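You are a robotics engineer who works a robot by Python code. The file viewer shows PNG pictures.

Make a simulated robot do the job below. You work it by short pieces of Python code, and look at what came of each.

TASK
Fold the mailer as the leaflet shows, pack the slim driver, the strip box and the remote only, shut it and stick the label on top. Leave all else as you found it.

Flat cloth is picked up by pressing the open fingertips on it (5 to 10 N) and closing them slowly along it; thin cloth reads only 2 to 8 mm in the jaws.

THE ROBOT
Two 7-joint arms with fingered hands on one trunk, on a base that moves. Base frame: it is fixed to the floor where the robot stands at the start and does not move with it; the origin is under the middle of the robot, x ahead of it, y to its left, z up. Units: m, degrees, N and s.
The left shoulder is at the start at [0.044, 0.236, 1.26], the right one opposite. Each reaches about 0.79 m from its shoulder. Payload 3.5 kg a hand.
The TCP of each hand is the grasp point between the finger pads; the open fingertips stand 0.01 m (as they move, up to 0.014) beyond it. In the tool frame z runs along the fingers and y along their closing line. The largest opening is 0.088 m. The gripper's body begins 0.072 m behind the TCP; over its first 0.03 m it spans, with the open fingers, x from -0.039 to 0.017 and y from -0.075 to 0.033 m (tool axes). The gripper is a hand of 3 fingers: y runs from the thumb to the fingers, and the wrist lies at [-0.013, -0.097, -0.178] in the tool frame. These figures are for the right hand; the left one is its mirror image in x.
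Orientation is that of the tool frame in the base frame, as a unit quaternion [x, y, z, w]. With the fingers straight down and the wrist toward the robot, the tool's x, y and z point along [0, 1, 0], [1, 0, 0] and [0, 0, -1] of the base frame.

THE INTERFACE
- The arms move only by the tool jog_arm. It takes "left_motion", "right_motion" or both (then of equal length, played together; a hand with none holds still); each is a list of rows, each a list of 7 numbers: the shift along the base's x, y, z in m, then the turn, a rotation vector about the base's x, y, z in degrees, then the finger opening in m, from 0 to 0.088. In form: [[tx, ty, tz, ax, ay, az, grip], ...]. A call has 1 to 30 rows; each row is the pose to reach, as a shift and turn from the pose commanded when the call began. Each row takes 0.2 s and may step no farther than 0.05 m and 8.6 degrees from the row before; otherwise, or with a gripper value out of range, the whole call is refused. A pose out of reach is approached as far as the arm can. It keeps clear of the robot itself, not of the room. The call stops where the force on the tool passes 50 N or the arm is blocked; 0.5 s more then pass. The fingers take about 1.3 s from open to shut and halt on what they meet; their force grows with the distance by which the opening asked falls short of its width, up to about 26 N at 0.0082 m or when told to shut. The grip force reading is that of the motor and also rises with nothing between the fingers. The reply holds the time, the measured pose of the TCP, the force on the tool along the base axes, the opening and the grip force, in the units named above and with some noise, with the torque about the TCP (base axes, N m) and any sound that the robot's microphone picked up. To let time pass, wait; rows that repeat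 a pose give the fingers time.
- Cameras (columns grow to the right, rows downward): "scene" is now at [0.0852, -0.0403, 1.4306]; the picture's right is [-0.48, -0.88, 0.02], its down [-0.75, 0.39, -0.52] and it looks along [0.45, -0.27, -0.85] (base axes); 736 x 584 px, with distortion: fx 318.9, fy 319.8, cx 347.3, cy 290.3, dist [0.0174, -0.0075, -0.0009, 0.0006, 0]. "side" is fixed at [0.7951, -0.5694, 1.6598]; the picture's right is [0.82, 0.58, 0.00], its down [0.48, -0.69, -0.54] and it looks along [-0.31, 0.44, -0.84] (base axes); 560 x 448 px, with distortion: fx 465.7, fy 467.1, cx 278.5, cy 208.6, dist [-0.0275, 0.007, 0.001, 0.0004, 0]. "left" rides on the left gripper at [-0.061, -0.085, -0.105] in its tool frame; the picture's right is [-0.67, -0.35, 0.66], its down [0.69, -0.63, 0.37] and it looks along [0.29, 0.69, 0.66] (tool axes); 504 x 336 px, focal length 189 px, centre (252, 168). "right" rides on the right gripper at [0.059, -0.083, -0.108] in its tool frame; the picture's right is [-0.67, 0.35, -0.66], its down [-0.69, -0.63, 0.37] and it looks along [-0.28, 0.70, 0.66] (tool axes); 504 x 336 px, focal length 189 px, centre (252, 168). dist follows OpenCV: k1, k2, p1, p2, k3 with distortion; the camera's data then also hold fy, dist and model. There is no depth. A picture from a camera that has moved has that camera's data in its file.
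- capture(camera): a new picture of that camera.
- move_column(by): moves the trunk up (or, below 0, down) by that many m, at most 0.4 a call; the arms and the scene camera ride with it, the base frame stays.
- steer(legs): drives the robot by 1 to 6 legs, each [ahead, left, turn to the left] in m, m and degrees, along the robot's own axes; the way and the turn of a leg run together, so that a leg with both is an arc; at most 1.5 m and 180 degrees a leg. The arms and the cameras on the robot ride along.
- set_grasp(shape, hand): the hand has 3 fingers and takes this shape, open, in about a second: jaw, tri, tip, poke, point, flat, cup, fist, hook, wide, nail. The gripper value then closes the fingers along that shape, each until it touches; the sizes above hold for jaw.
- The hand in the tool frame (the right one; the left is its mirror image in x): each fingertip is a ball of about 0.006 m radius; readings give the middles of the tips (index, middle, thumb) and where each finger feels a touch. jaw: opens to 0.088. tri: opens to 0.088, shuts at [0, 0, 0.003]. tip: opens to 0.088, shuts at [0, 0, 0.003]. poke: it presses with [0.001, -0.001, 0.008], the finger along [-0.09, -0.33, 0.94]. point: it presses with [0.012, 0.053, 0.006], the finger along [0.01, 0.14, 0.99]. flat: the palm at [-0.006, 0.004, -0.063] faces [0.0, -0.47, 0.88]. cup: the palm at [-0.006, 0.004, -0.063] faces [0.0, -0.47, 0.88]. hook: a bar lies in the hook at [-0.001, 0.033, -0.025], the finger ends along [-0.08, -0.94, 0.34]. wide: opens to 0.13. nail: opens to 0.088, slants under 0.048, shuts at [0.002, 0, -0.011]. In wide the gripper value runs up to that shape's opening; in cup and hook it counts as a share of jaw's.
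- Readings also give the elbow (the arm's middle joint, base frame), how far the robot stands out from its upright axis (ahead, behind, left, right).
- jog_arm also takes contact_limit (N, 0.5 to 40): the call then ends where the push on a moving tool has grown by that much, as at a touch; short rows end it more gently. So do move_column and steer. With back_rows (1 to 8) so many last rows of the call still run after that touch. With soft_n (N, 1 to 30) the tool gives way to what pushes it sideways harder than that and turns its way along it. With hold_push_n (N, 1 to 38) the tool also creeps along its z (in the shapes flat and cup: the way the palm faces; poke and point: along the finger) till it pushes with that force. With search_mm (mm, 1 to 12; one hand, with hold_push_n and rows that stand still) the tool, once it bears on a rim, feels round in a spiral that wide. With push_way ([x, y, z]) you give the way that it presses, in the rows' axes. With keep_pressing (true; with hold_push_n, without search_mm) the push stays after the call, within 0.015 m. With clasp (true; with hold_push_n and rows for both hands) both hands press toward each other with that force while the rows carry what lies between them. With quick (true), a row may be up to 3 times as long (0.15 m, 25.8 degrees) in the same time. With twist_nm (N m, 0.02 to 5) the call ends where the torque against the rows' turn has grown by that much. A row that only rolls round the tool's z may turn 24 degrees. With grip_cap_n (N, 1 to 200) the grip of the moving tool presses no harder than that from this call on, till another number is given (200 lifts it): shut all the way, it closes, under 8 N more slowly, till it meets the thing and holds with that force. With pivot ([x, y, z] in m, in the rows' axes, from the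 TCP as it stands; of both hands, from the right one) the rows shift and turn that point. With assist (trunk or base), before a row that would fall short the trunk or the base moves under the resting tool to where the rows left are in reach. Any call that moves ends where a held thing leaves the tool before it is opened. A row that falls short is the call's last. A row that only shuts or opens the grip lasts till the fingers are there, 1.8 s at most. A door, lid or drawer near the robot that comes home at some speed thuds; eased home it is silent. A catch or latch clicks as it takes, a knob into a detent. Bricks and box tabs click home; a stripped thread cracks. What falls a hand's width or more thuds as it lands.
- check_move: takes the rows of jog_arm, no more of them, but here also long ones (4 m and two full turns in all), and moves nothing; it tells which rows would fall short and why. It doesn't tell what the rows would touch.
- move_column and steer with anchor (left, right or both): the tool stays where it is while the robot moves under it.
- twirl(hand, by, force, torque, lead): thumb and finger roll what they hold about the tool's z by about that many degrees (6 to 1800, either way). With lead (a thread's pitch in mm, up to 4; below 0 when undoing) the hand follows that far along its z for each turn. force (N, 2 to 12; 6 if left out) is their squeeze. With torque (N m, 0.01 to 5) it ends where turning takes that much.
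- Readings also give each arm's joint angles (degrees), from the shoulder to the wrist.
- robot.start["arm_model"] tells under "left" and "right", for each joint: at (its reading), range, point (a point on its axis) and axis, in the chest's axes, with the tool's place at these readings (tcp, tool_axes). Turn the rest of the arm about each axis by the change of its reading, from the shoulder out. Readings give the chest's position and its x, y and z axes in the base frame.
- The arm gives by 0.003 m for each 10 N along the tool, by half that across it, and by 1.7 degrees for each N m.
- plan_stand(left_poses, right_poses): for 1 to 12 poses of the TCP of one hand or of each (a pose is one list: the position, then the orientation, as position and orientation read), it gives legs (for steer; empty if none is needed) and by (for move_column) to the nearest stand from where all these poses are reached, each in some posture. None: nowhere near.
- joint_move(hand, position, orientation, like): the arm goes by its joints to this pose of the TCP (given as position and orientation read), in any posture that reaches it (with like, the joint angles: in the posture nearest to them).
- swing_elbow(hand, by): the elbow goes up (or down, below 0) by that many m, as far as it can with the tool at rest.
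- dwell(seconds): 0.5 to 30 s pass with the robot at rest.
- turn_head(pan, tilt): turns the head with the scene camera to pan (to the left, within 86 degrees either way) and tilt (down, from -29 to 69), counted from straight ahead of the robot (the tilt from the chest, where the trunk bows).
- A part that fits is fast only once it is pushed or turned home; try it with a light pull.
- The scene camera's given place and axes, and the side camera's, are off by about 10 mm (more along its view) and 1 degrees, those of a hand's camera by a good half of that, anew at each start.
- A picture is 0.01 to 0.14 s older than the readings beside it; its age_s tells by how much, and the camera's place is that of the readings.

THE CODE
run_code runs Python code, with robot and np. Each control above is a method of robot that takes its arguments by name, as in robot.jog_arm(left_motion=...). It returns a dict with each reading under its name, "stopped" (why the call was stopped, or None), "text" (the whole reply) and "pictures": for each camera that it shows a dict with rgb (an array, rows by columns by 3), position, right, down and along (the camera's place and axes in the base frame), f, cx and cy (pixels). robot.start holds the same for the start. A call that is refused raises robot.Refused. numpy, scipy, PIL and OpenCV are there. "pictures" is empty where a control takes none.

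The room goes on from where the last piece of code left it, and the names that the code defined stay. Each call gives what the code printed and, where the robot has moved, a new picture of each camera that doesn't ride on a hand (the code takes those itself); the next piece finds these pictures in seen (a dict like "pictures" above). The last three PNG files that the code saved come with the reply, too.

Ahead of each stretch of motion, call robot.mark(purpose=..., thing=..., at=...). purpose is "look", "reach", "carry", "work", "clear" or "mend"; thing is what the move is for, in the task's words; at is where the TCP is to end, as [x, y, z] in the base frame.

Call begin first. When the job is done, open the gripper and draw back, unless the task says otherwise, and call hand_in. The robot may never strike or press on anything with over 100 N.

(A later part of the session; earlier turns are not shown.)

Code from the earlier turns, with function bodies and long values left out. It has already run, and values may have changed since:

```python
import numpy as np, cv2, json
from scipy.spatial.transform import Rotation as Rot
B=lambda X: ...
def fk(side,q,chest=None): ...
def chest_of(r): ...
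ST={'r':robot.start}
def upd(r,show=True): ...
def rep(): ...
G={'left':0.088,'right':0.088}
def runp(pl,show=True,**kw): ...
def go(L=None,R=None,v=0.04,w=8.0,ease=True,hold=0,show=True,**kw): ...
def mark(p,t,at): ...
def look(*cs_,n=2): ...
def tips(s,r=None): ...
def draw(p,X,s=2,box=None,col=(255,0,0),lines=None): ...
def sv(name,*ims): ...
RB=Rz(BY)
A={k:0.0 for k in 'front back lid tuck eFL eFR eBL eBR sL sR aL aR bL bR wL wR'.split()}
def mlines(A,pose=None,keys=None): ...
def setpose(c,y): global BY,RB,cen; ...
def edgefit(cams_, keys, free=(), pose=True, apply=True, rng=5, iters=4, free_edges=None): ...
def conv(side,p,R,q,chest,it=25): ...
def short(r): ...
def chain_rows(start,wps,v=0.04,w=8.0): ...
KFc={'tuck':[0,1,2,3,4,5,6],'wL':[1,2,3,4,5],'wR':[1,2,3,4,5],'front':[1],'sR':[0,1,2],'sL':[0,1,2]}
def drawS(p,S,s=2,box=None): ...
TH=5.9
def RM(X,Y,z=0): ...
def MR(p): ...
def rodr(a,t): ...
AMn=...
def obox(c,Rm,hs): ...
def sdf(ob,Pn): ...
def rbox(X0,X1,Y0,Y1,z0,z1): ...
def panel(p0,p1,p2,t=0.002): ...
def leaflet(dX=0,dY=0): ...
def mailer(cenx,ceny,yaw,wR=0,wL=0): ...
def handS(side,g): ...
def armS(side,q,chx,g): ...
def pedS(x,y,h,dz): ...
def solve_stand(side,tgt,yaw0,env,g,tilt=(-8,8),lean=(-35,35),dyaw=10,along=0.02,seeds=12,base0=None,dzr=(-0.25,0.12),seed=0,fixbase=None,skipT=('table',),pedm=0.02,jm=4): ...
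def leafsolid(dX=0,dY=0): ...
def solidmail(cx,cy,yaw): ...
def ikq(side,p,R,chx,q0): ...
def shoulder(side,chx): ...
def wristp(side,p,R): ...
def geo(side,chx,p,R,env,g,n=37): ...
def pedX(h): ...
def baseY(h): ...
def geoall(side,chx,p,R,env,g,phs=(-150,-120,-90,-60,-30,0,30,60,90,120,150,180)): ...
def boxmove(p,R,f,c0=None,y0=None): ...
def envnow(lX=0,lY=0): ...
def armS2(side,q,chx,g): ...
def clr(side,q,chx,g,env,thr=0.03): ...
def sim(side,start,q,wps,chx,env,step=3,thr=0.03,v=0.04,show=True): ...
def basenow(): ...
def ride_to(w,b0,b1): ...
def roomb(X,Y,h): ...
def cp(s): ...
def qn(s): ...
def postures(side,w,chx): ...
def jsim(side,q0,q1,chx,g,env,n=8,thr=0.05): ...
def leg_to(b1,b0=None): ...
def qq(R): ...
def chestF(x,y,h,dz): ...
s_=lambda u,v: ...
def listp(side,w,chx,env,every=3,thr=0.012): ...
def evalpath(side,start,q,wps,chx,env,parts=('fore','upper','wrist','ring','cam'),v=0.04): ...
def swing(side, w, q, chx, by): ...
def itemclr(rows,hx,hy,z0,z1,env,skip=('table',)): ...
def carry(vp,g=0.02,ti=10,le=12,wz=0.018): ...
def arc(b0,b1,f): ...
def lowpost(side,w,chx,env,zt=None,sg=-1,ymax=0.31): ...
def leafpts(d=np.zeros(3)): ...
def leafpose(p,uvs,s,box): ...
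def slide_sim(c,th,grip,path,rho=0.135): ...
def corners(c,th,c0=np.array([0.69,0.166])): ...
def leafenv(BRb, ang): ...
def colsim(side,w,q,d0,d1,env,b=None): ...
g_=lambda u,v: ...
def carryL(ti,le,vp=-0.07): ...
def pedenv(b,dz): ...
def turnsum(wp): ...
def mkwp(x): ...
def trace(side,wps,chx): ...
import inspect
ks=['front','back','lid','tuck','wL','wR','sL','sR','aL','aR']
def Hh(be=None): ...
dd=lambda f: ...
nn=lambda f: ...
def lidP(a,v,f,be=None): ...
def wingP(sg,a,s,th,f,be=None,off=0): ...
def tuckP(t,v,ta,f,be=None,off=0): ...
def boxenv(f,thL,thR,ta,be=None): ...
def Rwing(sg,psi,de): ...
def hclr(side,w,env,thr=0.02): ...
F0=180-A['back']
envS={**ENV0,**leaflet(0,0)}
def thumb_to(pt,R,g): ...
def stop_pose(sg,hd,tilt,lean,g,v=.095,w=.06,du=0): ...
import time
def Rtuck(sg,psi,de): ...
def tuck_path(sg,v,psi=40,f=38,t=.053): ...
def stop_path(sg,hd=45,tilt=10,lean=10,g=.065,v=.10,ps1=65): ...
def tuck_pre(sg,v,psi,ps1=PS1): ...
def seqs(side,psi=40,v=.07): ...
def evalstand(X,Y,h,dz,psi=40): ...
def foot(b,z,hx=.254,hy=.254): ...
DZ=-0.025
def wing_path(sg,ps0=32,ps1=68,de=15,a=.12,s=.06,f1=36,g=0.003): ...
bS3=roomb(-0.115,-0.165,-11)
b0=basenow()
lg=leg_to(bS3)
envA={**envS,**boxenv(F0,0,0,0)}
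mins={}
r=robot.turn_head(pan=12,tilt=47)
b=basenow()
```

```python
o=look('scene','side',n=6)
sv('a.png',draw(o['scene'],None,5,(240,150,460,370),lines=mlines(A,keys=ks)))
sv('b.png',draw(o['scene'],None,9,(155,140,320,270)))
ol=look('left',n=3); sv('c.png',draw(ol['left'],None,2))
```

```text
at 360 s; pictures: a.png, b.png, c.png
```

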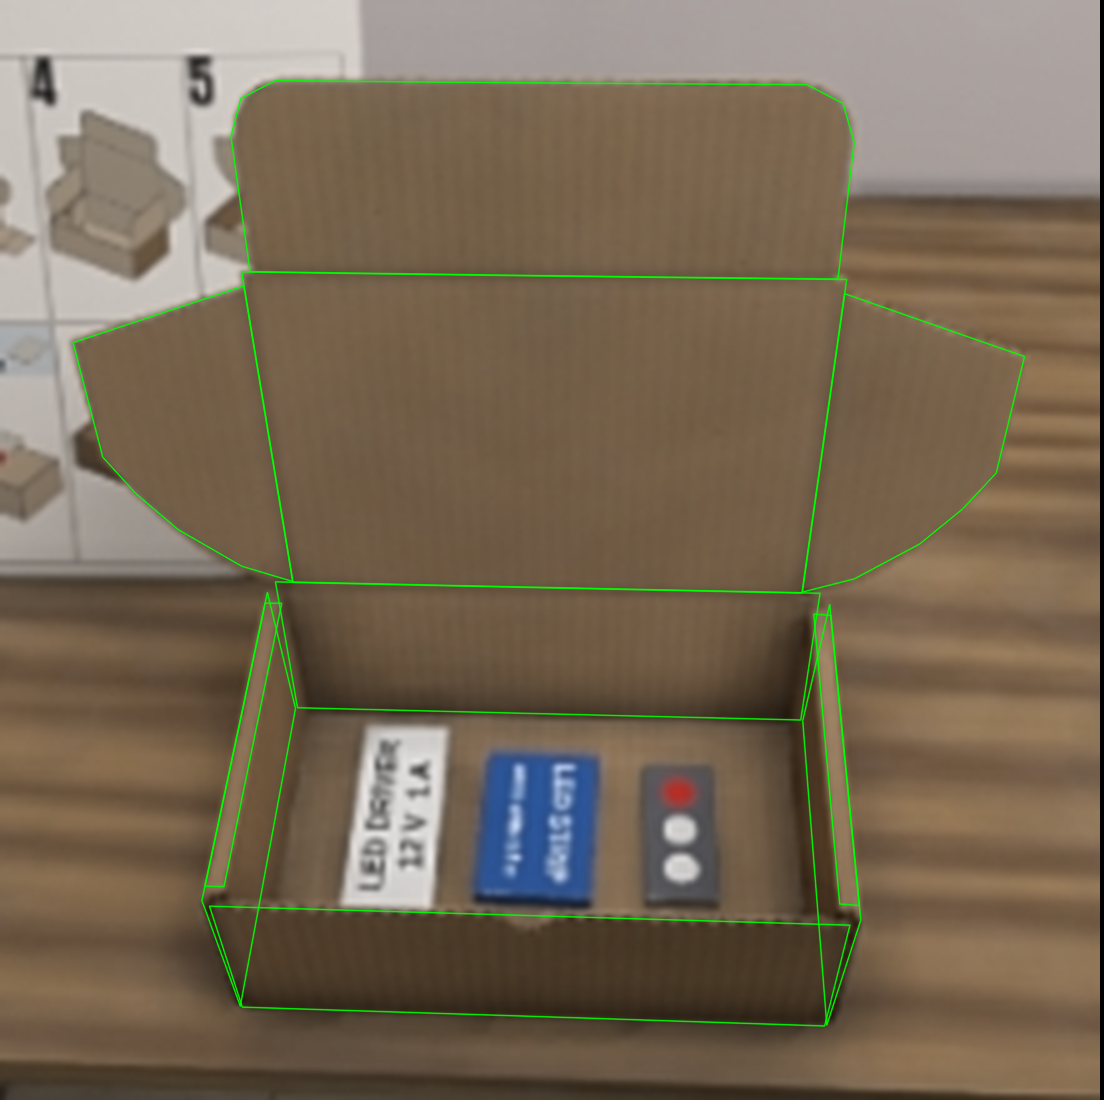

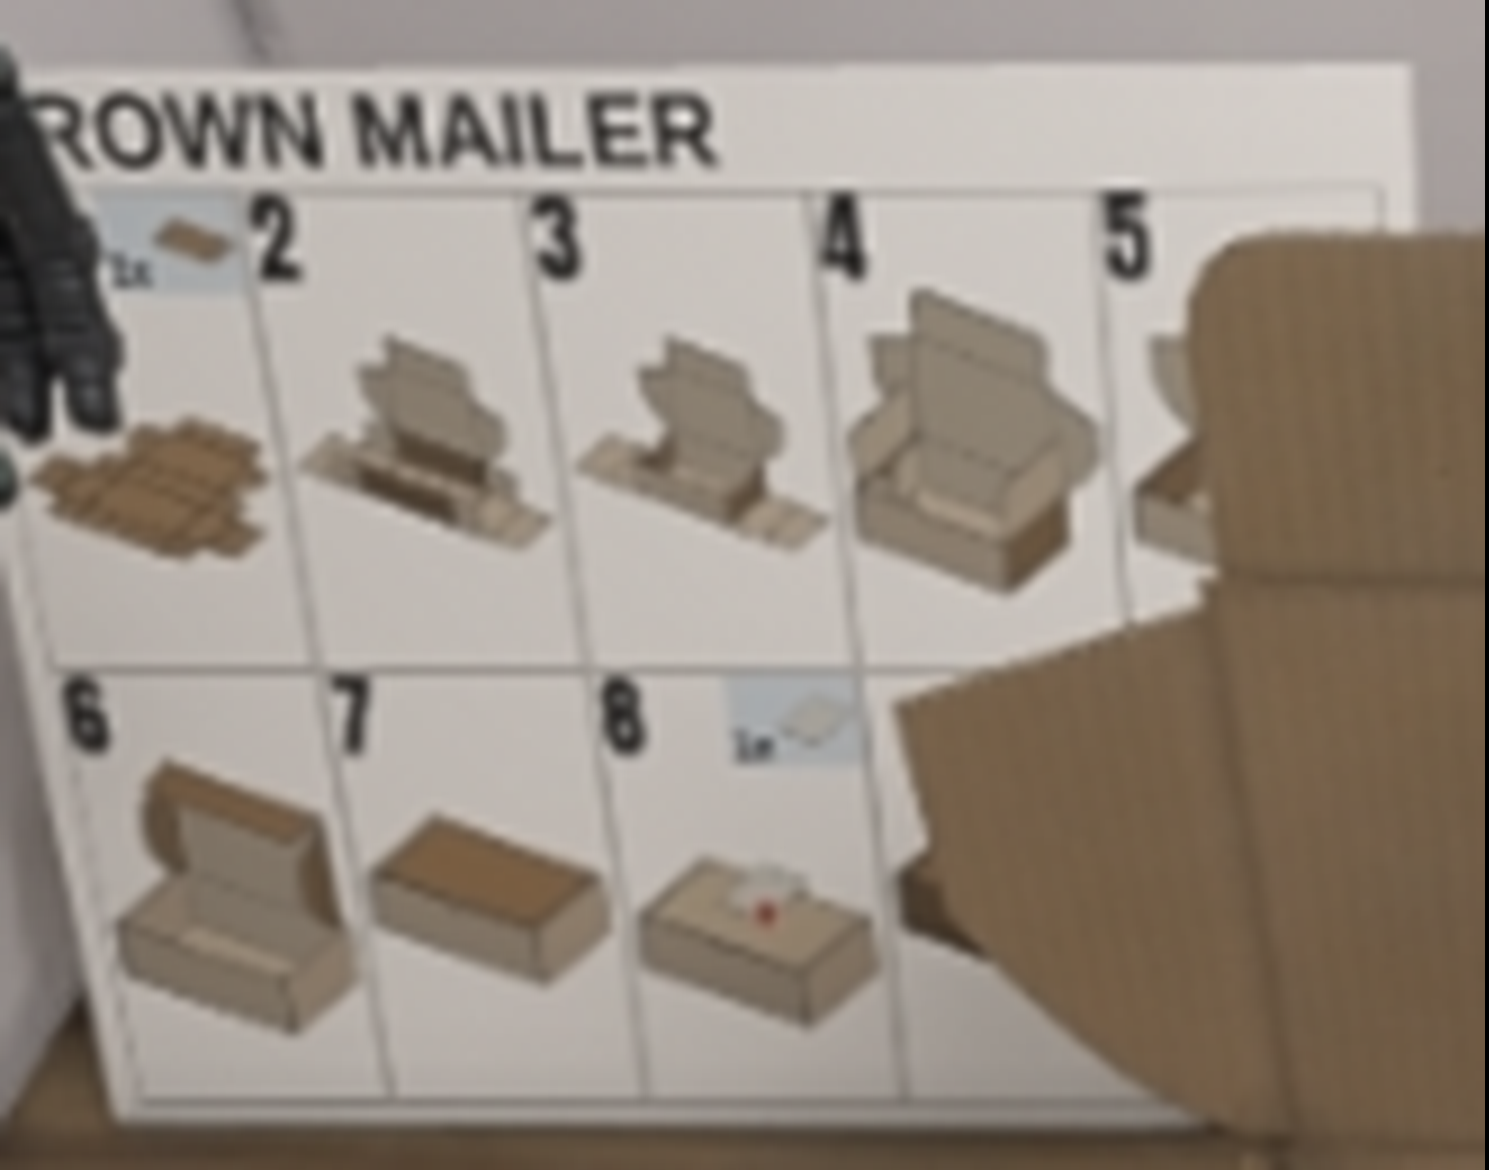

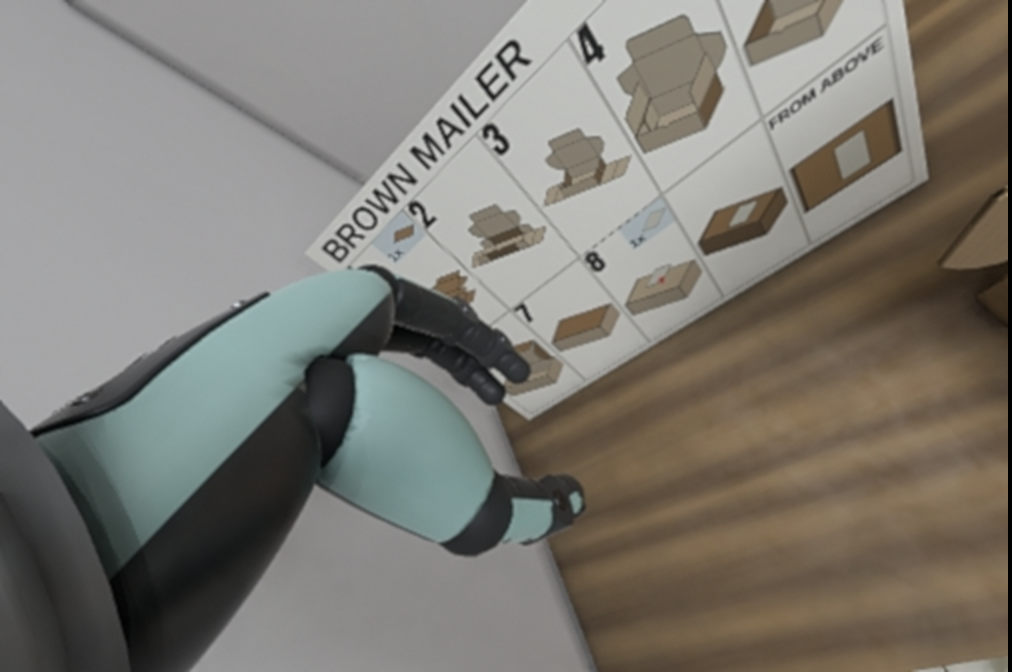

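```python
LABREF=dict(ol['left'])
chx=chest_of(ST['r']); bS=basenow(); env2={**envS,**pedenv(bS,DZ)}; env={**env2,**boxenv(F0,0,0,0)}
wpL=seqs('left',40,.06); wpR=seqs('right',40,.06)
preL=(wpL[0][0]+RB@np.array([-.004,.012,.012]),wpL[0][1],.04); preR=(wpR[0][0]+RB@np.array([-.004,-.012,.012]),wpR[0][1],.04)
qLw=conv('left',preL[0],preL[1],np.array([60,81,-90,96,118,37,40.]),chx,80)[0]
qRw=conv('right',preR[0],preR[1],np.array([89,39,-118,72,-40,-37,-105.]),chx,80)[0]
print(qLw.round(),qRw.round())
print('L'); jsim('left',qn('left'),qLw,chx,.04,env,n=10,thr=.07)
print('R'); jsim('right',qn('right'),qRw,chx,.04,env,n=10,thr=.07)
print(evalpath('left',preL,qLw,wpL[1:],chx,env2)[1:]); print(evalpath('right',preR,qRw,wpR[1:],chx,env2)[1:])
```

```text
[ 60.  83. -90.  98. 118.  36.  40.] [  90.   44. -119.   77.  -40.  -38. -105.]
L
0.00 [0.53 0.23 1.08] z [-0.25 -0.05 -0.97] el [0.25 0.16 1.13] {}
0.10 [0.57 0.19 1.13] z [-0.01 -0.09 -1.  ] el [0.25 0.18 1.14] {}
0.20 [0.6  0.13 1.16] z [ 0.17 -0.16 -0.97] el [0.24 0.19 1.15] {}
0.30 [0.61 0.07 1.18] z [ 0.27 -0.28 -0.92] el [0.24 0.21 1.16] {}
0.40 [0.61 0.02 1.18] z [ 0.29 -0.41 -0.86] el [0.23 0.22 1.17] {}
0.50 [ 0.59 -0.03  1.17] z [ 0.26 -0.55 -0.79] el [0.23 0.24 1.18] {'tuck:thT': 41}
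0.60 [ 0.57 -0.05  1.15] z [ 0.2  -0.68 -0.7 ] el [0.22 0.25 1.19] {'tuck:thT': 15}
0.70 [ 0.56 -0.05  1.12] z [ 0.17 -0.79 -0.59] el [0.21 0.27 1.2 ] {'lid:thT': 68, 'tuck:thT': 4}
0.80 [ 0.55 -0.03  1.09] z [ 0.2  -0.87 -0.46] el [0.19 0.28 1.21] {'wallL:upper': 69, 'lid:thT': 43, 'tuck:thT': 14, 'wL2:thT': 61}
0.90 [0.54 0.02 1.06] z [ 0.32 -0.88 -0.34] el [0.18 0.3  1.22] {'wallL:upper': 55, 'lid:thT': 35, 'tuck:thT': 33, 'wL:midT': 45, 'wL2:midT': 34}
1.00 [0.53 0.09 1.02] z [ 0.51 -0.82 -0.26] el [0.16 0.31 1.23] {'wallL:upper': 41, 'wL:thT': 33, 'wL2:thT': 54}
R
0.00 [ 0.25 -0.35  1.12] z [-0.05 -0.26 -0.97] el [ 0.09 -0.63  1.28] {}
0.10 [ 0.31 -0.38  1.09] z [ 0.2  -0.38 -0.9 ] el [ 0.1  -0.63  1.28] {}
0.20 [ 0.37 -0.41  1.08] z [ 0.44 -0.51 -0.74] el [ 0.1  -0.62  1.27] {}
0.30 [ 0.42 -0.44  1.07] z [ 0.64 -0.58 -0.51] el [ 0.11 -0.61  1.27] {}
0.40 [ 0.47 -0.46  1.08] z [ 0.8  -0.55 -0.22] el [ 0.12 -0.61  1.26] {}
0.50 [ 0.5  -0.47  1.09] z [ 0.91 -0.41  0.06] el [ 0.13 -0.6   1.26] {}
0.60 [ 0.53 -0.47  1.1 ] z [ 0.95 -0.16  0.26] el [ 0.13 -0.59  1.26] {}
0.70 [ 0.54 -0.45  1.1 ] z [0.92 0.17 0.35] el [ 0.14 -0.59  1.25] {}
0.80 [ 0.55 -0.42  1.09] z [0.83 0.49 0.27] el [ 0.14 -0.58  1.25] {}
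0.90 [ 0.54 -0.39  1.06] z [0.68 0.73 0.05] el [ 0.15 -0.57  1.25] {'wR:thT': 68}
1.00 [ 0.53 -0.38  1.02] z [ 0.51  0.82 -0.26] el [ 0.15 -0.56  1.24] {'wR:thT': 33, 'wR2:thT': 54}
(array([  71.4037,   42.8279, -134.8916,   48.3229,   54.7739,   58.7169,   57.0708]), {'jm': 10, 'miss': 0.0, 'clr': (57, 'wallL:upper'), 'dq': 18, 'ez': (1.11, 1.23)})
(array([  80.6841,    0.0676,  -82.0787,   45.7334,  126.215 ,  -76.1647, -131.1393]), {'jm': 13, 'miss': 0.0, 'clr': (62, 'ped1:wrist'), 'dq': 14, 'ez': (1.11, 1.25)})
at 360 s; pictures: none, as the robot has not moved
```

```python
def jclr(side,q0,q1,chx,g,env,n=12):
    m={}
    for t in np.linspace(0,1,n+1):
        o_,_=clr(side,q0+(q1-q0)*t,chx,g,env,.09)
        for k,v in o_.items(): kk=k.split(':')[0]; m[kk]=min(v,m.get(kk,99))
    return m
res=[]
for du in(-.09,-.05,0):
  for dv in(0,.03):
    for dw in(.03,.07,.11):
      for de in(15,35,50):
        R=Rwing(1,32,de); p=wpL[0][0]+RB@np.array([du,dv,dw])
        q,_,ok=conv('left',p,R,np.array([62,81,-95,96,118,37,40.]),chx,80)
        if not ok or q[5]<12: continue
        m=jclr('left',qn('left'),q,chx,.04,env)
        w1,q1,inf=evalpath('left',(p,R,.04),q,[wpL[0]],chx,env2)
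        res.append((min(min(m.values()),inf['clr'][0]),du,dv,dw,de,np.round(q).astype(int).tolist(),np.round(q1).astype(int).tolist(),m,inf['clr']))
res.sort(key=lambda x:-x[0])
for x in res[:10]: print(x)
```

```text
(44, -0.05, 0, 0.11, 50, [132, 88, -143, 116, 213, 34, -48], [61, 80, -92, 97, 119, 38, 39], {'wallL': 66, 'tuck': 69}, (44, 'wallL:upper'))
(44, 0, 0, 0.11, 35, [113, 88, -129, 106, 186, 23, -13], [60, 80, -90, 97, 119, 37, 38], {'tuck': 47, 'wallL': 63}, (44, 'wallL:upper'))
(41, -0.09, 0, 0.03, 50, [106, 93, -127, 124, 187, 43, -36], [62, 80, -93, 97, 118, 38, 39], {'wallL': 44, 'tuck': 44, 'lid': 76, 'wL2': 89, 'wL': 79}, (41, 'wallL:upper'))
(41, -0.05, 0.03, 0.07, 50, [124, 90, -143, 114, 203, 30, -40], [61, 80, -91, 97, 119, 38, 39], {'wallL': 56, 'tuck': 46}, (41, 'wallL:upper'))
(41, 0, 0.03, 0.11, 35, [114, 90, -132, 104, 184, 17, -10], [59, 80, -89, 97, 119, 37, 38], {'wallL': 54, 'tuck': 61}, (41, 'wallL:upper'))
(39, -0.05, 0.03, 0.11, 50, [136, 91, -150, 114, 217, 29, -51], [61, 80, -91, 97, 119, 38, 39], {'wallL': 56, 'tuck': 83}, (39, 'wallL:upper'))
(38, -0.09, 0, 0.07, 50, [115, 96, -130, 125, 199, 43, -46], [63, 80, -94, 97, 118, 38, 39], {'wallL': 38, 'tuck': 59}, (38, 'wallL:upper'))
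(36, 0, 0, 0.11, 15, [78, 91, -96, 106, 140, 29, 28], [62, 80, -93, 97, 118, 38, 39], {'wallL': 36, 'tuck': 45}, (38, 'wallL:upper'))
(35, -0.05, 0, 0.07, 35, [97, 94, -117, 117, 175, 32, -14], [62, 80, -92, 97, 119, 38, 39], {'wallL': 36, 'tuck': 35, 'wL': 76, 'wL2': 89}, (37, 'wallL:upper'))
(35, 0, 0.03, 0.07, 35, [101, 89, -123, 103, 171, 20, -1], [60, 80, -90, 97, 119, 37, 38], {'tuck': 35, 'wallL': 52, 'lid': 88, 'wL': 78, 'wL2': 89}, (43, 'wallL:upper'))
at 360 s; pictures: none, as the robot has not moved
```

```python
rg=AMn['left']['rg']; q0_=qn('left'); rs=np.random.RandomState(1)
def costL(q,verbose=False):
    if np.minimum(q-rg[:,0],rg[:,1]-q).min()<18 or q[5]<18: return 1e3
    m=jclr('left',q0_,q,chx,.04,env,n=8); p,R=fk('left',q,chx)[:2]
    Ps=np.array([fk('left',q0_+(q-q0_)*t,chx)[0] for t in np.linspace(0,1,9)]); L1=np.linalg.norm(np.diff(Ps,axis=0),axis=1).sum()
    w1,q1,inf=evalpath('left',(p,R,.04),q,[wpL[0]],chx,env)
    L2=np.linalg.norm(p-wpL[0][0]); an=np.degrees(np.linalg.norm(Rot.from_matrix(R@wpL[0][1].T).as_rotvec()))
    c=max(0,55-min(v for k,v in m.items() if k!='wallL'))*.02+max(0,48-min(m.get('wallL',99),inf['clr'][0]))*.02+max(0,abs(q1[2]+96)-3)*.03+(q1[5]<15)*5+(L1+L2)*2+an*.003+max(0,18-inf['jm'])*.05
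    if verbose: print(np.round(q).astype(int).tolist(),MR(p).round(3),MR(R[:,2]).round(2),m,inf,np.round(q1).astype(int).tolist(),round(L1,2),round(L2,2),round(an))
    return c
best=np.array([78,85,-100,100,135,29,28.]); cb=costL(best); t0=time.time()
sig=8
for it in range(500):
    q=best+rs.randn(7)*sig*(rs.rand(7)<.6); c=costL(q)
    if c<cb: best,cb=q,c
    if it%100==99: sig*=.7
    if time.time()-t0>45: break
print(cb,it); costL(best,True); jsim('left',q0_,best,chx,.04,env,n=8,thr=.07)
```

```text
Traceback (most recent call last):
  File "code263", line 14, in <module>
    q=best+rs.randn(7)*sig*(rs.rand(7)<.6); c=costL(q)
                                              ~~~~~^^^
  File "code263", line 8, in costL
    c=max(0,55-min(v for k,v in m.items() if k!='wallL'))*.02+max(0,48-min(m.get('wallL',99),inf['clr'][0]))*.02+max(0,abs(q1[2]+96)-3)*.03+(q1[5]<15)*5+(L1+L2)*2+an*.003+max(0,18-inf['jm'])*.05
               ~~~^^^^^^^^^^^^^^^^^^^^^^^^^^^^^^^^^^^^^^
ValueError: min() iterable argument is empty
at 360 s; pictures: none, as the robot has not moved
```

```python
def costL(q,verbose=False):
    if np.minimum(q-rg[:,0],rg[:,1]-q).min()<18 or q[5]<18: return 1e3
    m=jclr('left',q0_,q,chx,.04,env,n=8); p,R=fk('left',q,chx)[:2]
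    Ps=np.array([fk('left',q0_+(q-q0_)*t,chx)[0] for t in np.linspace(0,1,9)]); L1=np.linalg.norm(np.diff(Ps,axis=0),axis=1).sum()
    w1,q1,inf=evalpath('left',(p,R,.04),q,[wpL[0]],chx,env)
    L2=np.linalg.norm(p-wpL[0][0]); an=np.degrees(np.linalg.norm(Rot.from_matrix(R@wpL[0][1].T).as_rotvec()))
    c=max(0,55-min([99]+[v for k,v in m.items() if k!='wallL']))*.02+max(0,48-min(m.get('wallL',99),inf['clr'][0]))*.02+max(0,abs(q1[2]+96)-3)*.03+(q1[5]<15)*5+(L1+L2)*2+an*.003+max(0,18-inf['jm'])*.05
    if verbose: print(np.round(q).astype(int).tolist(),MR(p).round(3),MR(R[:,2]).round(2),m,inf,np.round(q1).astype(int).tolist(),round(L1,2),round(L2,2),round(an))
    return c
cb=costL(best); t0=time.time(); sig=8
for it in range(700):
    q=best+rs.randn(7)*sig*(rs.rand(7)<.6); c=costL(q)
    if c<cb: best,cb=q,c
    if it%120==119: sig*=.7
    if time.time()-t0>45: break
print(cb,it); costL(best,True); jsim('left',q0_,best,chx,.04,env,n=8,thr=.07)
```

```text
1.017959403875974 616
[64, 72, -87, 72, 94, 19, 79] [0.613 0.094 1.031] [ 0.47 -0.85 -0.24] {'tuck': 58, 'lid': 72, 'wL2': 62, 'leaf': 87, 'wL': 56, 'wallL': 79} {'jm': 45, 'miss': 0.0, 'clr': (49, 'wallL:upper'), 'dq': 19, 'ez': (1.21, 1.22)} [62, 80, -93, 97, 118, 38, 39] 0.41 0.09 5
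0.00 [0.53 0.23 1.08] z [-0.25 -0.05 -0.97] el [0.25 0.16 1.13] {}
0.12 [0.58 0.18 1.12] z [-0.02 -0.12 -0.99] el [0.25 0.17 1.14] {}
0.25 [0.62 0.12 1.14] z [ 0.15 -0.23 -0.96] el [0.25 0.18 1.15] {}
0.38 [0.64 0.07 1.14] z [ 0.24 -0.37 -0.9 ] el [0.24 0.2  1.16] {}
0.50 [0.64 0.03 1.13] z [ 0.28 -0.51 -0.81] el [0.24 0.21 1.17] {}
0.62 [0.64 0.   1.11] z [ 0.29 -0.66 -0.7 ] el [0.23 0.22 1.18] {'tuck:th': 61}
0.75 [0.63 0.01 1.08] z [ 0.31 -0.77 -0.56] el [0.23 0.24 1.19] {'tuck:th': 58}
0.88 [0.63 0.04 1.06] z [ 0.36 -0.84 -0.4 ] el [0.21 0.25 1.2 ] {'tuck:thT': 70, 'wL:th': 68, 'wL2:th': 62}
1.00 [0.61 0.09 1.03] z [ 0.47 -0.85 -0.24] el [0.2  0.27 1.21] {'wL:th': 56}
at 360 s; pictures: none, as the robot has not moved
```

```python
pL,RL=fk('left',best,chx)[:2]
mark('reach','mailer lid left wing',pL)
r=robot.joint_move(hand='left',position=[float(x) for x in pL],orientation=[float(x) for x in Rot.from_matrix(RL).as_quat()],like=[float(x) for x in best]); upd(r,False); rep(); print(MR(np.array(r['left_elbow'])))
```

```text
t 362.6 stopped: None
  l p [0.6001 0.1565 1.0299] box [0.1792 0.2386 0.2474] F [-1.5, -0.9, 0.9] M [-0.02, 0.01, 0.0] w 0.0386 gf 0.1 
     q [61.7, 71.4, -82.3, 72.1, 92.4, 16.6, 80.2] el [0.1664, 0.2877, 1.2023]
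  r p [ 0.2849 -0.3285  1.1204] box [-0.1833 -0.2121  0.3379] F [0.0, 0.0, -0.3] M [0.03, 0.03, -0.01] w 0.0404 gf 0.1 
     q [85.3, 64.0, -61.5, 115.1, 135.3, -90.6, 6.0] el [0.1496, -0.6207, 1.2811]
  > stops so far: 2
[0.1951 0.2691 1.2023]
at 363 s; pictures: scene, side
```

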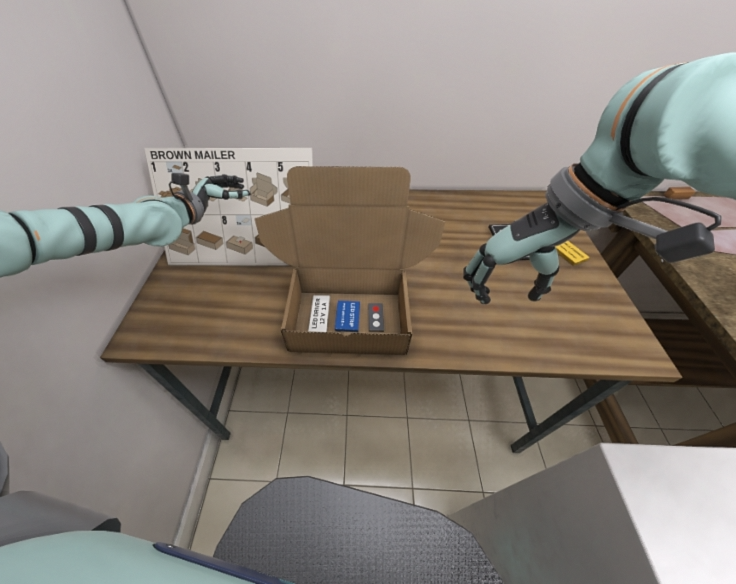

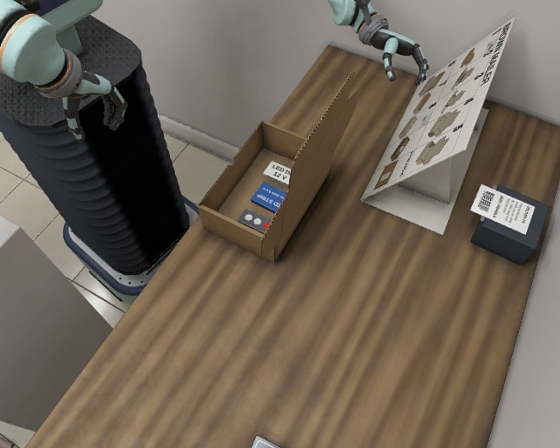

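```python
chx=chest_of(ST['r'])
qRw=conv('right',preR[0],preR[1],np.array([93,42,-125,77,-39,-41,-101.]),chx,80)[0]; print(qRw.round(),jclr('right',qn('right'),qRw,chx,.04,env))
mark('reach','mailer lid right wing',preR[0])
r=robot.joint_move(hand='right',position=[float(x) for x in preR[0]],orientation=[float(x) for x in Rot.from_matrix(preR[1]).as_quat()],like=[float(x) for x in qRw]); upd(r,False); rep()
chx=chest_of(ST['r'])
print(evalpath('left',cp('left'),qn('left'),wpL,chx,env2)[1:]); print(evalpath('right',cp('right'),qn('right'),wpR[1:],chx,env2)[1:])
```

```text
[  92.   42. -124.   76.  -40.  -41.  -99.] {'wR': 33, 'wR2': 55}
t 365.8 stopped: None
  l p [0.6008 0.156  1.0305] box [0.1799 0.238  0.248 ] F [0.6, -0.4, -0.6] M [0.0, -0.01, -0.02] w 0.0386 gf 0.0 
     q [61.7, 71.6, -82.0, 72.4, 92.4, 16.3, 80.2] el [0.1654, 0.2884, 1.2028]
  r p [ 0.5621 -0.3215  1.0198] box [ 0.0932 -0.2331  0.2373] F [0.9, -0.1, -0.2] M [0.03, -0.02, 0.0] w 0.0401 gf 0.0 
     q [93.9, 42.2, -125.8, 77.3, -38.3, -41.7, -99.3] el [0.2128, -0.5345, 1.2589]
  > stops so far: 2
(array([  71.5259,   43.2362, -134.3598,   48.7298,   54.3166,   58.3534,   57.2002]), {'jm': 10, 'miss': 0.0, 'clr': (49, 'wallL:upper'), 'dq': 26, 'ez': (1.11, 1.23)})
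(array([  83.1962,    0.3671,  -87.0355,   45.8809,  131.2274,  -73.2678, -132.8905]), {'jm': 13, 'miss': 0.0, 'clr': (62, 'ped1:wrist'), 'dq': 16, 'ez': (1.12, 1.28)})
at 366 s; pictures: scene, side
```

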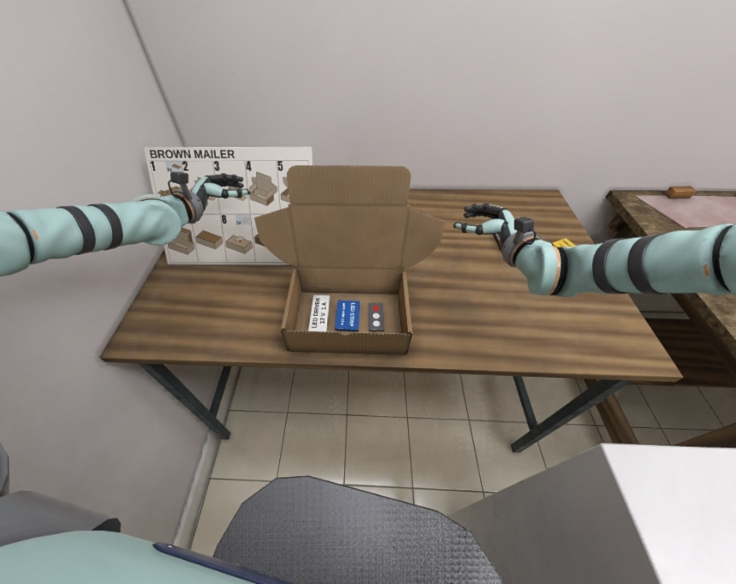

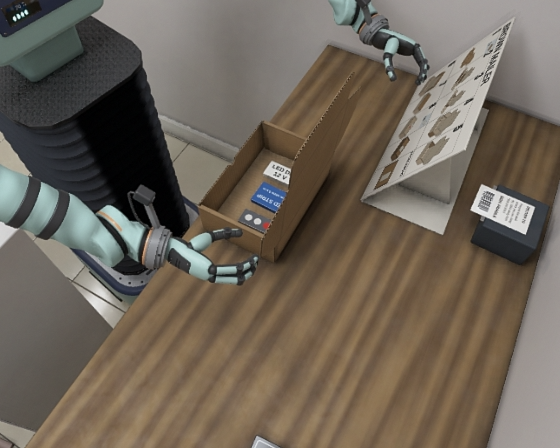

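```python
o=look('scene','side','left','right',n=3)
sv('a.png',draw(o['left'],tips('left'),1.95,lines=mlines(A,keys=ks)),draw(o['right'],tips('right'),1.95,lines=mlines(A,keys=ks)))
sv('b.png',draw(o['scene'],np.r_[tips('left'),tips('right')],3,(190,140,520,370),lines=mlines(A,keys=ks)),draw(o['side'],np.r_[tips('left'),tips('right')],3,(160,20,450,300),lines=mlines(A,keys=ks)))
A0=dict(A); a_,ps_=edgefit([o['scene'],o['side'],o['left'],o['right']],KFc,free=['back','lid','wL','wR','tuck'],apply=False)
```

```text
edgefit cen [ 0.4461 -0.0996  0.7825] yaw 5.93 {'back': 85.8, 'lid': -0.0, 'wL': -0.3, 'wR': 0.1, 'tuck': -0.1} n 360 med 0.47
at 366 s; pictures: a.png, b.png
```

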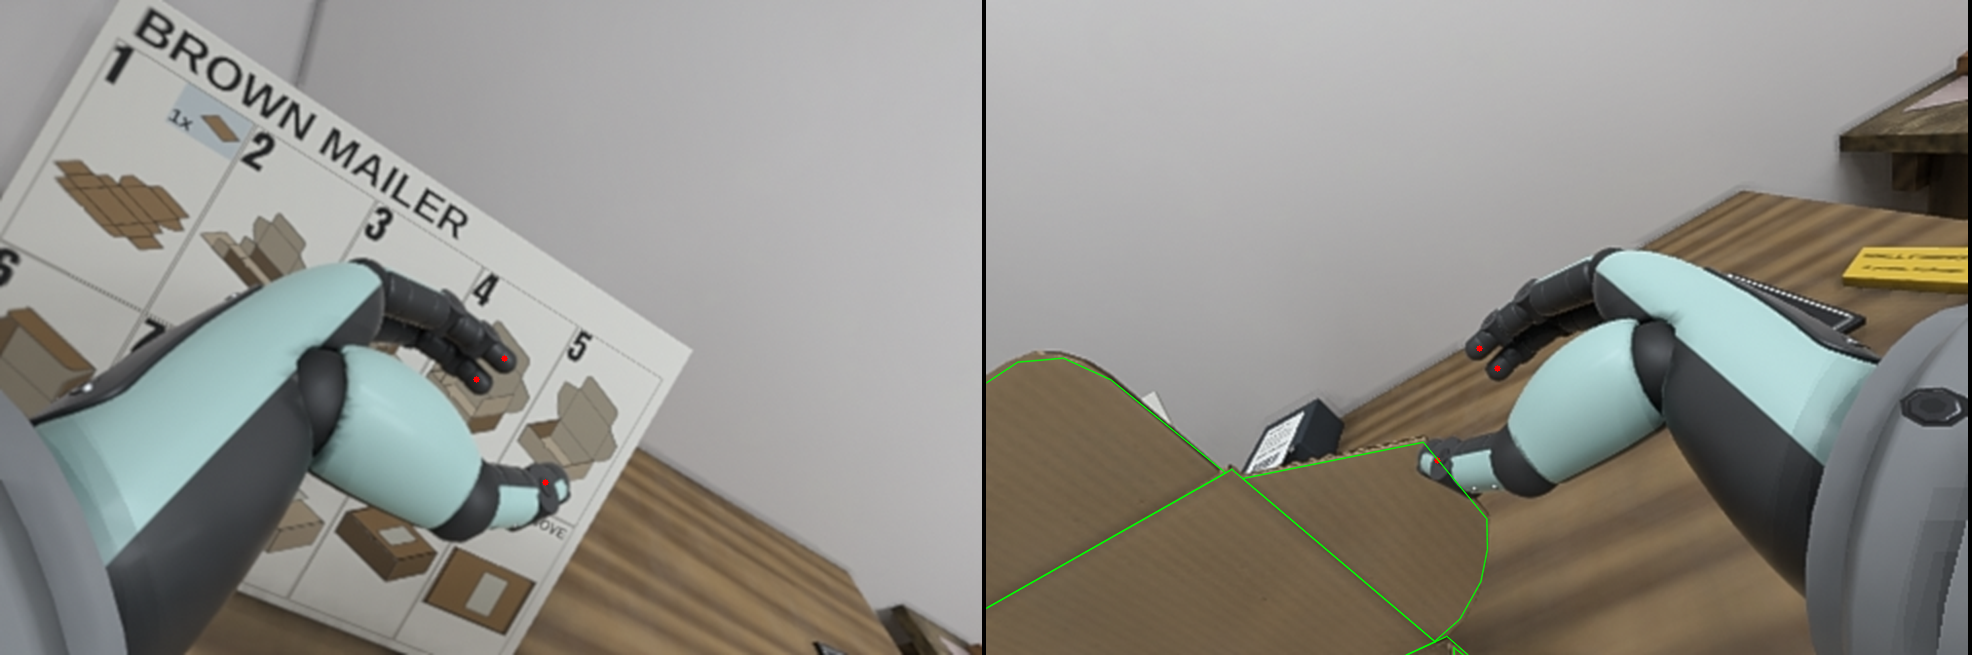

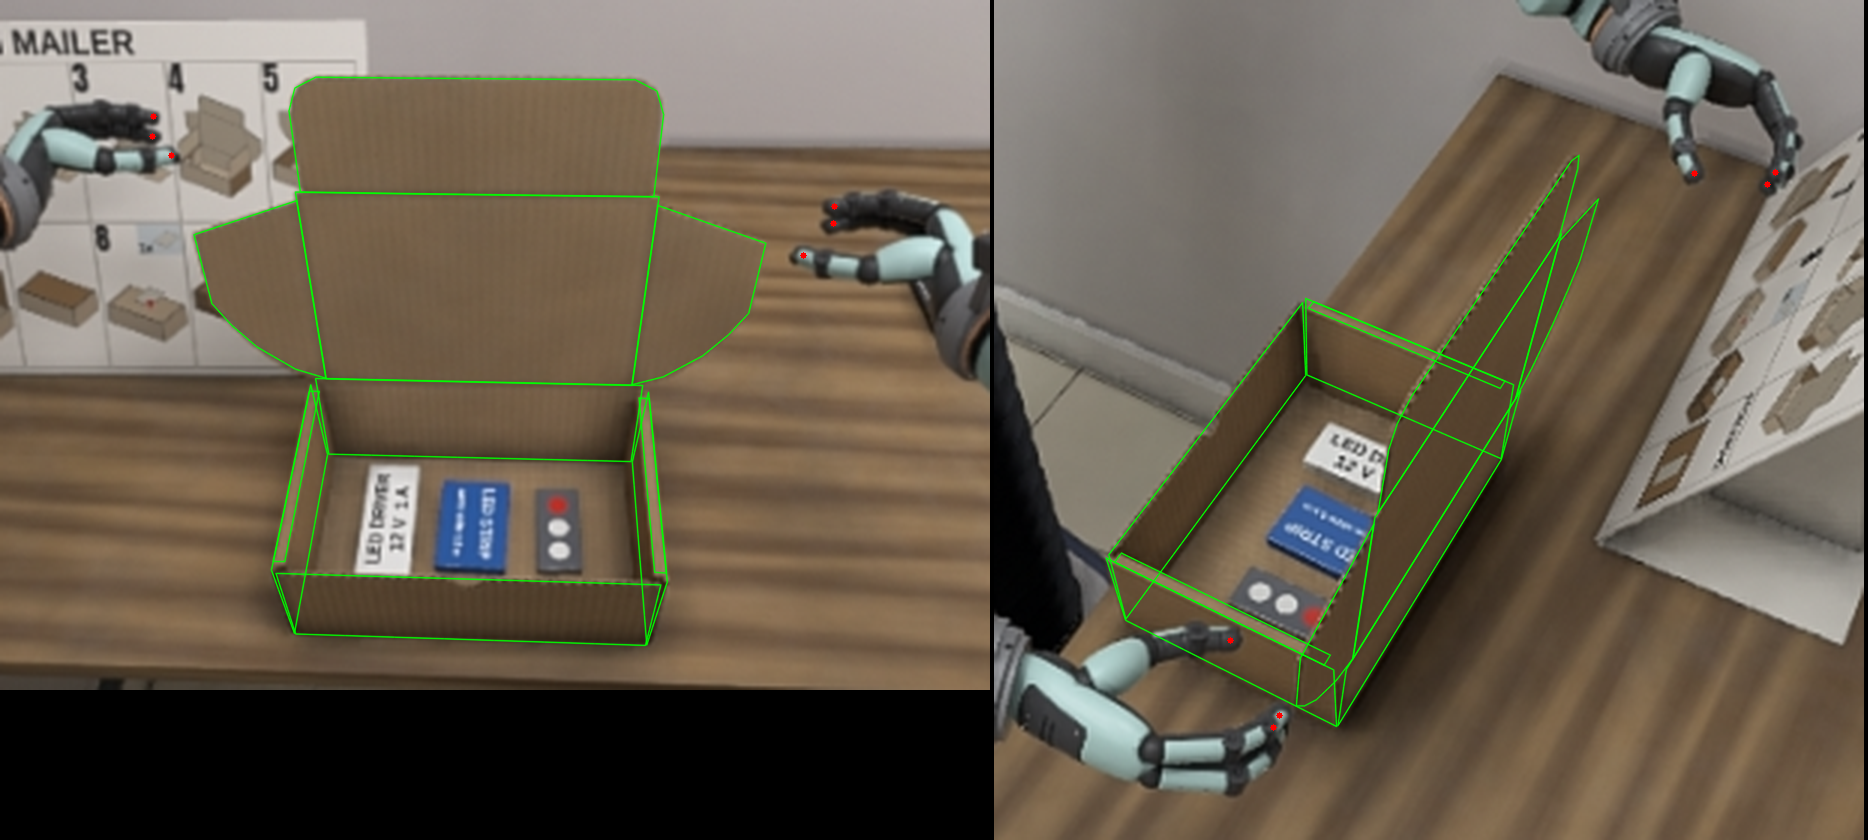

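```python
setpose(*ps_)
OFF=0.001
def wingW(sg,th,f,ps,g,a=.12,s=.06,de=15,be=None):
    R=Rwing(sg,ps,de); return (wingP(sg,a,s,th,f,be,off=OFF)-R[:,2]*.003,R,g)
gL=wingW(1,0,F0,32,.036); gR=wingW(-1,0,F0,32,.036)
viaL=(gL[0]+RB@np.array([.004,.045,.02]),gL[1],.04); viaR=(gR[0]+RB@np.array([-.002,-.03,.016]),gR[1],.04)
for side,wp in(('left',[viaL,gL]),('right',[viaR,gR])):
    m={}
    for w in chain_rows(cp(side),wp,v=.004):
        for k,v in hclr(side,w,boxenv(F0,0,0,0),.02).items(): m[k]=min(v,m.get(k,99))
    print(side,m)
mark('reach','mailer lid wings',gR[0])
r=go(L=[viaL,gL],R=[viaR,gR],v=.025,show=False); short(r)
r=runp({'left':[(gL[0],gL[1],0.)]*2,'right':[(gR[0],gR[1],0.)]*2},grip_cap_n=10)
print({k:v for k,v in r.items() if 'touch' in k})
o=look('scene','side','left','right',n=2)
sv('a.png',draw(o['left'],tips('left'),1.95,lines=mlines(A,keys=ks)),draw(o['right'],tips('right'),1.95,lines=mlines(A,keys=ks)))
sv('b.png',draw(o['scene'],np.r_[tips('left'),tips('right')],3,(190,140,520,370),lines=mlines(A,keys=ks)),draw(o['side'],np.r_[tips('left'),tips('right')],3,(160,20,450,300),lines=mlines(A,keys=ks)))
```

```text
left {'wL:thT': 12, 'wL:idxT': 13, 'wL:midT': 13, 'wL:idx': 10, 'wL2:thT': 13, 'wL:mid': 13}
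right {'wR:thT': 13, 'wR:idxT': 13, 'wR:midT': 12, 'wR:idx': 10, 'wR:mid': 14, 'wR2:thT': 13}
t 369.2 stopped: None
  l p [0.5289 0.0941 0.9907] box [0.1024 0.1841 0.2082] F [-0.6, 0.5, -0.8] M [0.0, -0.01, 0.03] w 0.0191 gf 0.1 
     q [59.2, 74.3, -88.7, 95.4, 123.3, 40.3, 30.6] el [0.1523, 0.3014, 1.2001]
  r p [ 0.5675 -0.2718  0.9898] box [ 0.103  -0.1838  0.2073] F [-0.4, 0.4, 0.4] M [0.01, 0.0, 0.01] w 0.0187 gf 0.0 
     q [90.6, 33.6, -124.1, 71.4, -31.6, -43.1, -104.0] el [0.2262, -0.4993, 1.2268]
  > left joints allow a turn about the tool's z of: [110.0, -130.0]
  > right joints allow a turn about the tool's z of: [100.0, -60.0]
  > stops so far: 2
{}
at 370 s; pictures: scene, side, a.png, b.png
```

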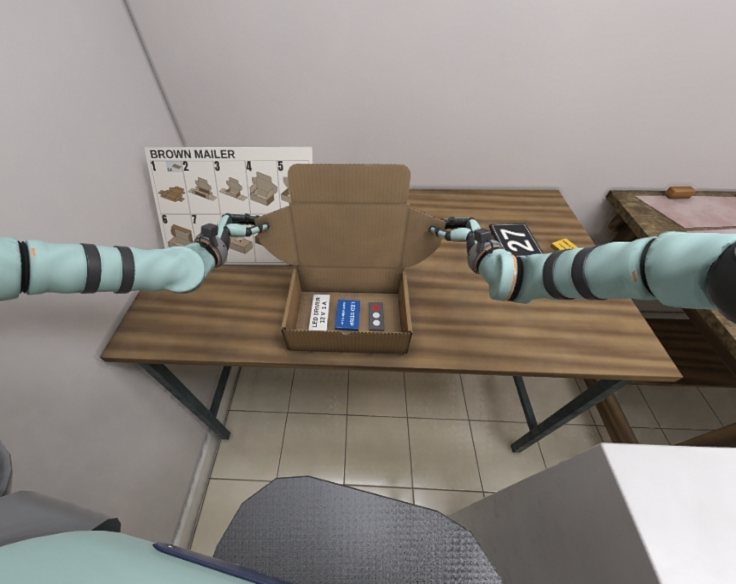

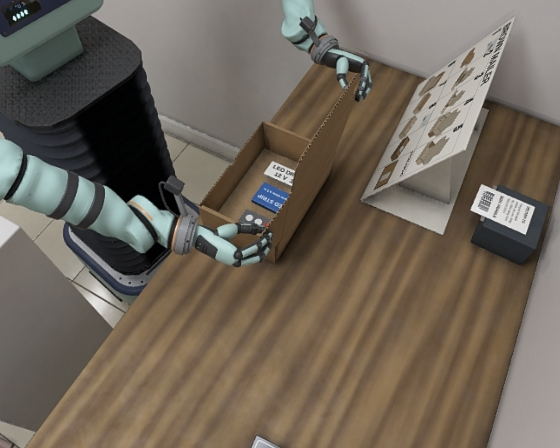

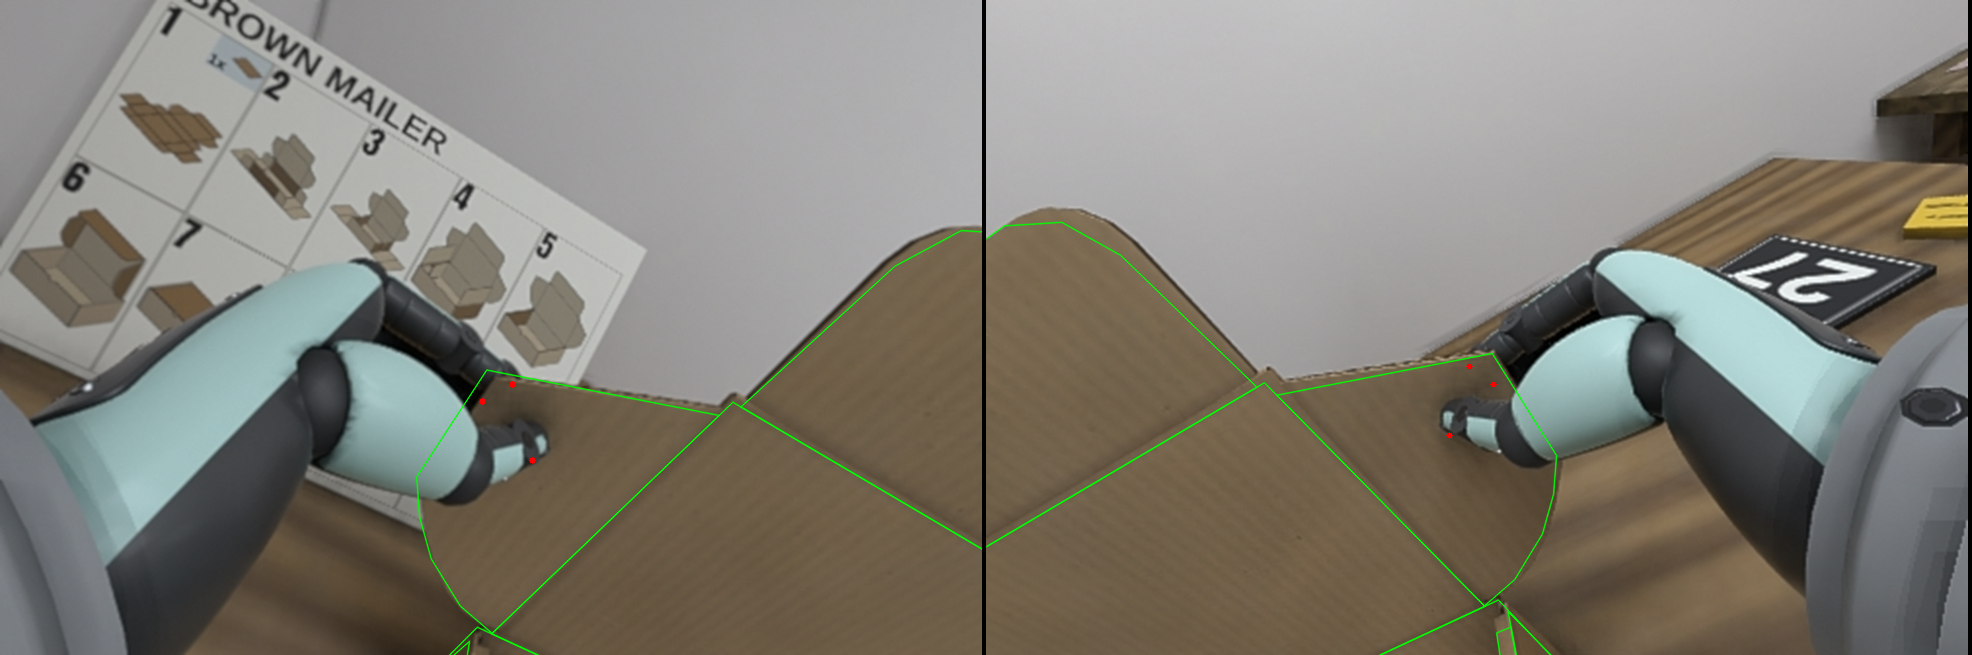

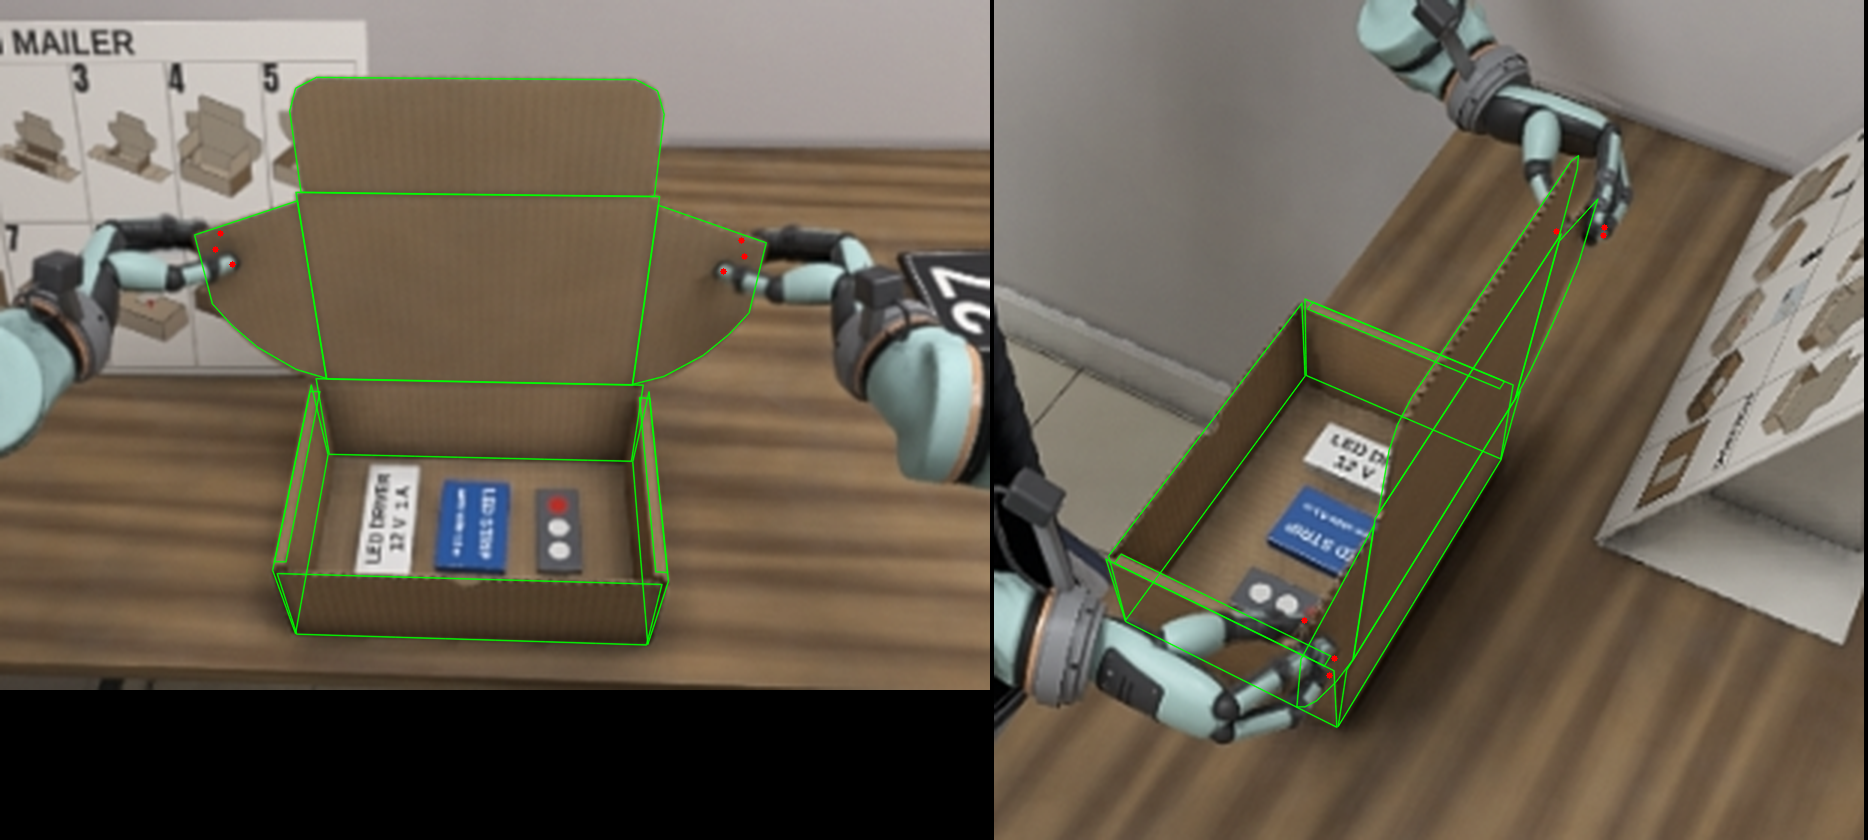

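```python
r=robot.capture(camera='scene'); print([k for k in r.keys()][:60])
if 'left_width' in r: upd(r,False); rep(); print({k:v for k,v in r.items() if 'touch' in k or 'feel' in k})
o=look('scene','side','left','right',n=2)
a_,ps_=edgefit([o['scene'],o['side'],o['left'],o['right']],KFc,free=['back','lid','wL','wR','tuck'],apply=False,rng=7)
sv('a.png',draw(o['left'],tips('left'),1.95,lines=mlines(a_,ps_,keys=ks)),draw(o['right'],tips('right'),1.95,lines=mlines(a_,ps_,keys=ks)))
print(B(tips('left')).round(4),B(tips('right')).round(4))
```

```text
['stopped', 'text', 'taken', 'pictures']
edgefit cen [ 0.4485 -0.0998  0.7825] yaw 5.68 {'back': 87.8, 'lid': -4.6, 'wL': 5.2, 'wR': 4.7, 'tuck': 2.3} n 365 med 0.43
[[0.1165 0.1859 0.212 ]
 [0.1152 0.192  0.1985]
 [0.0884 0.1721 0.207 ]] [[ 0.1175 -0.1867  0.2115]
 [ 0.1163 -0.1912  0.1982]
 [ 0.0899 -0.1716  0.2064]]
at 370 s; pictures: a.png
```

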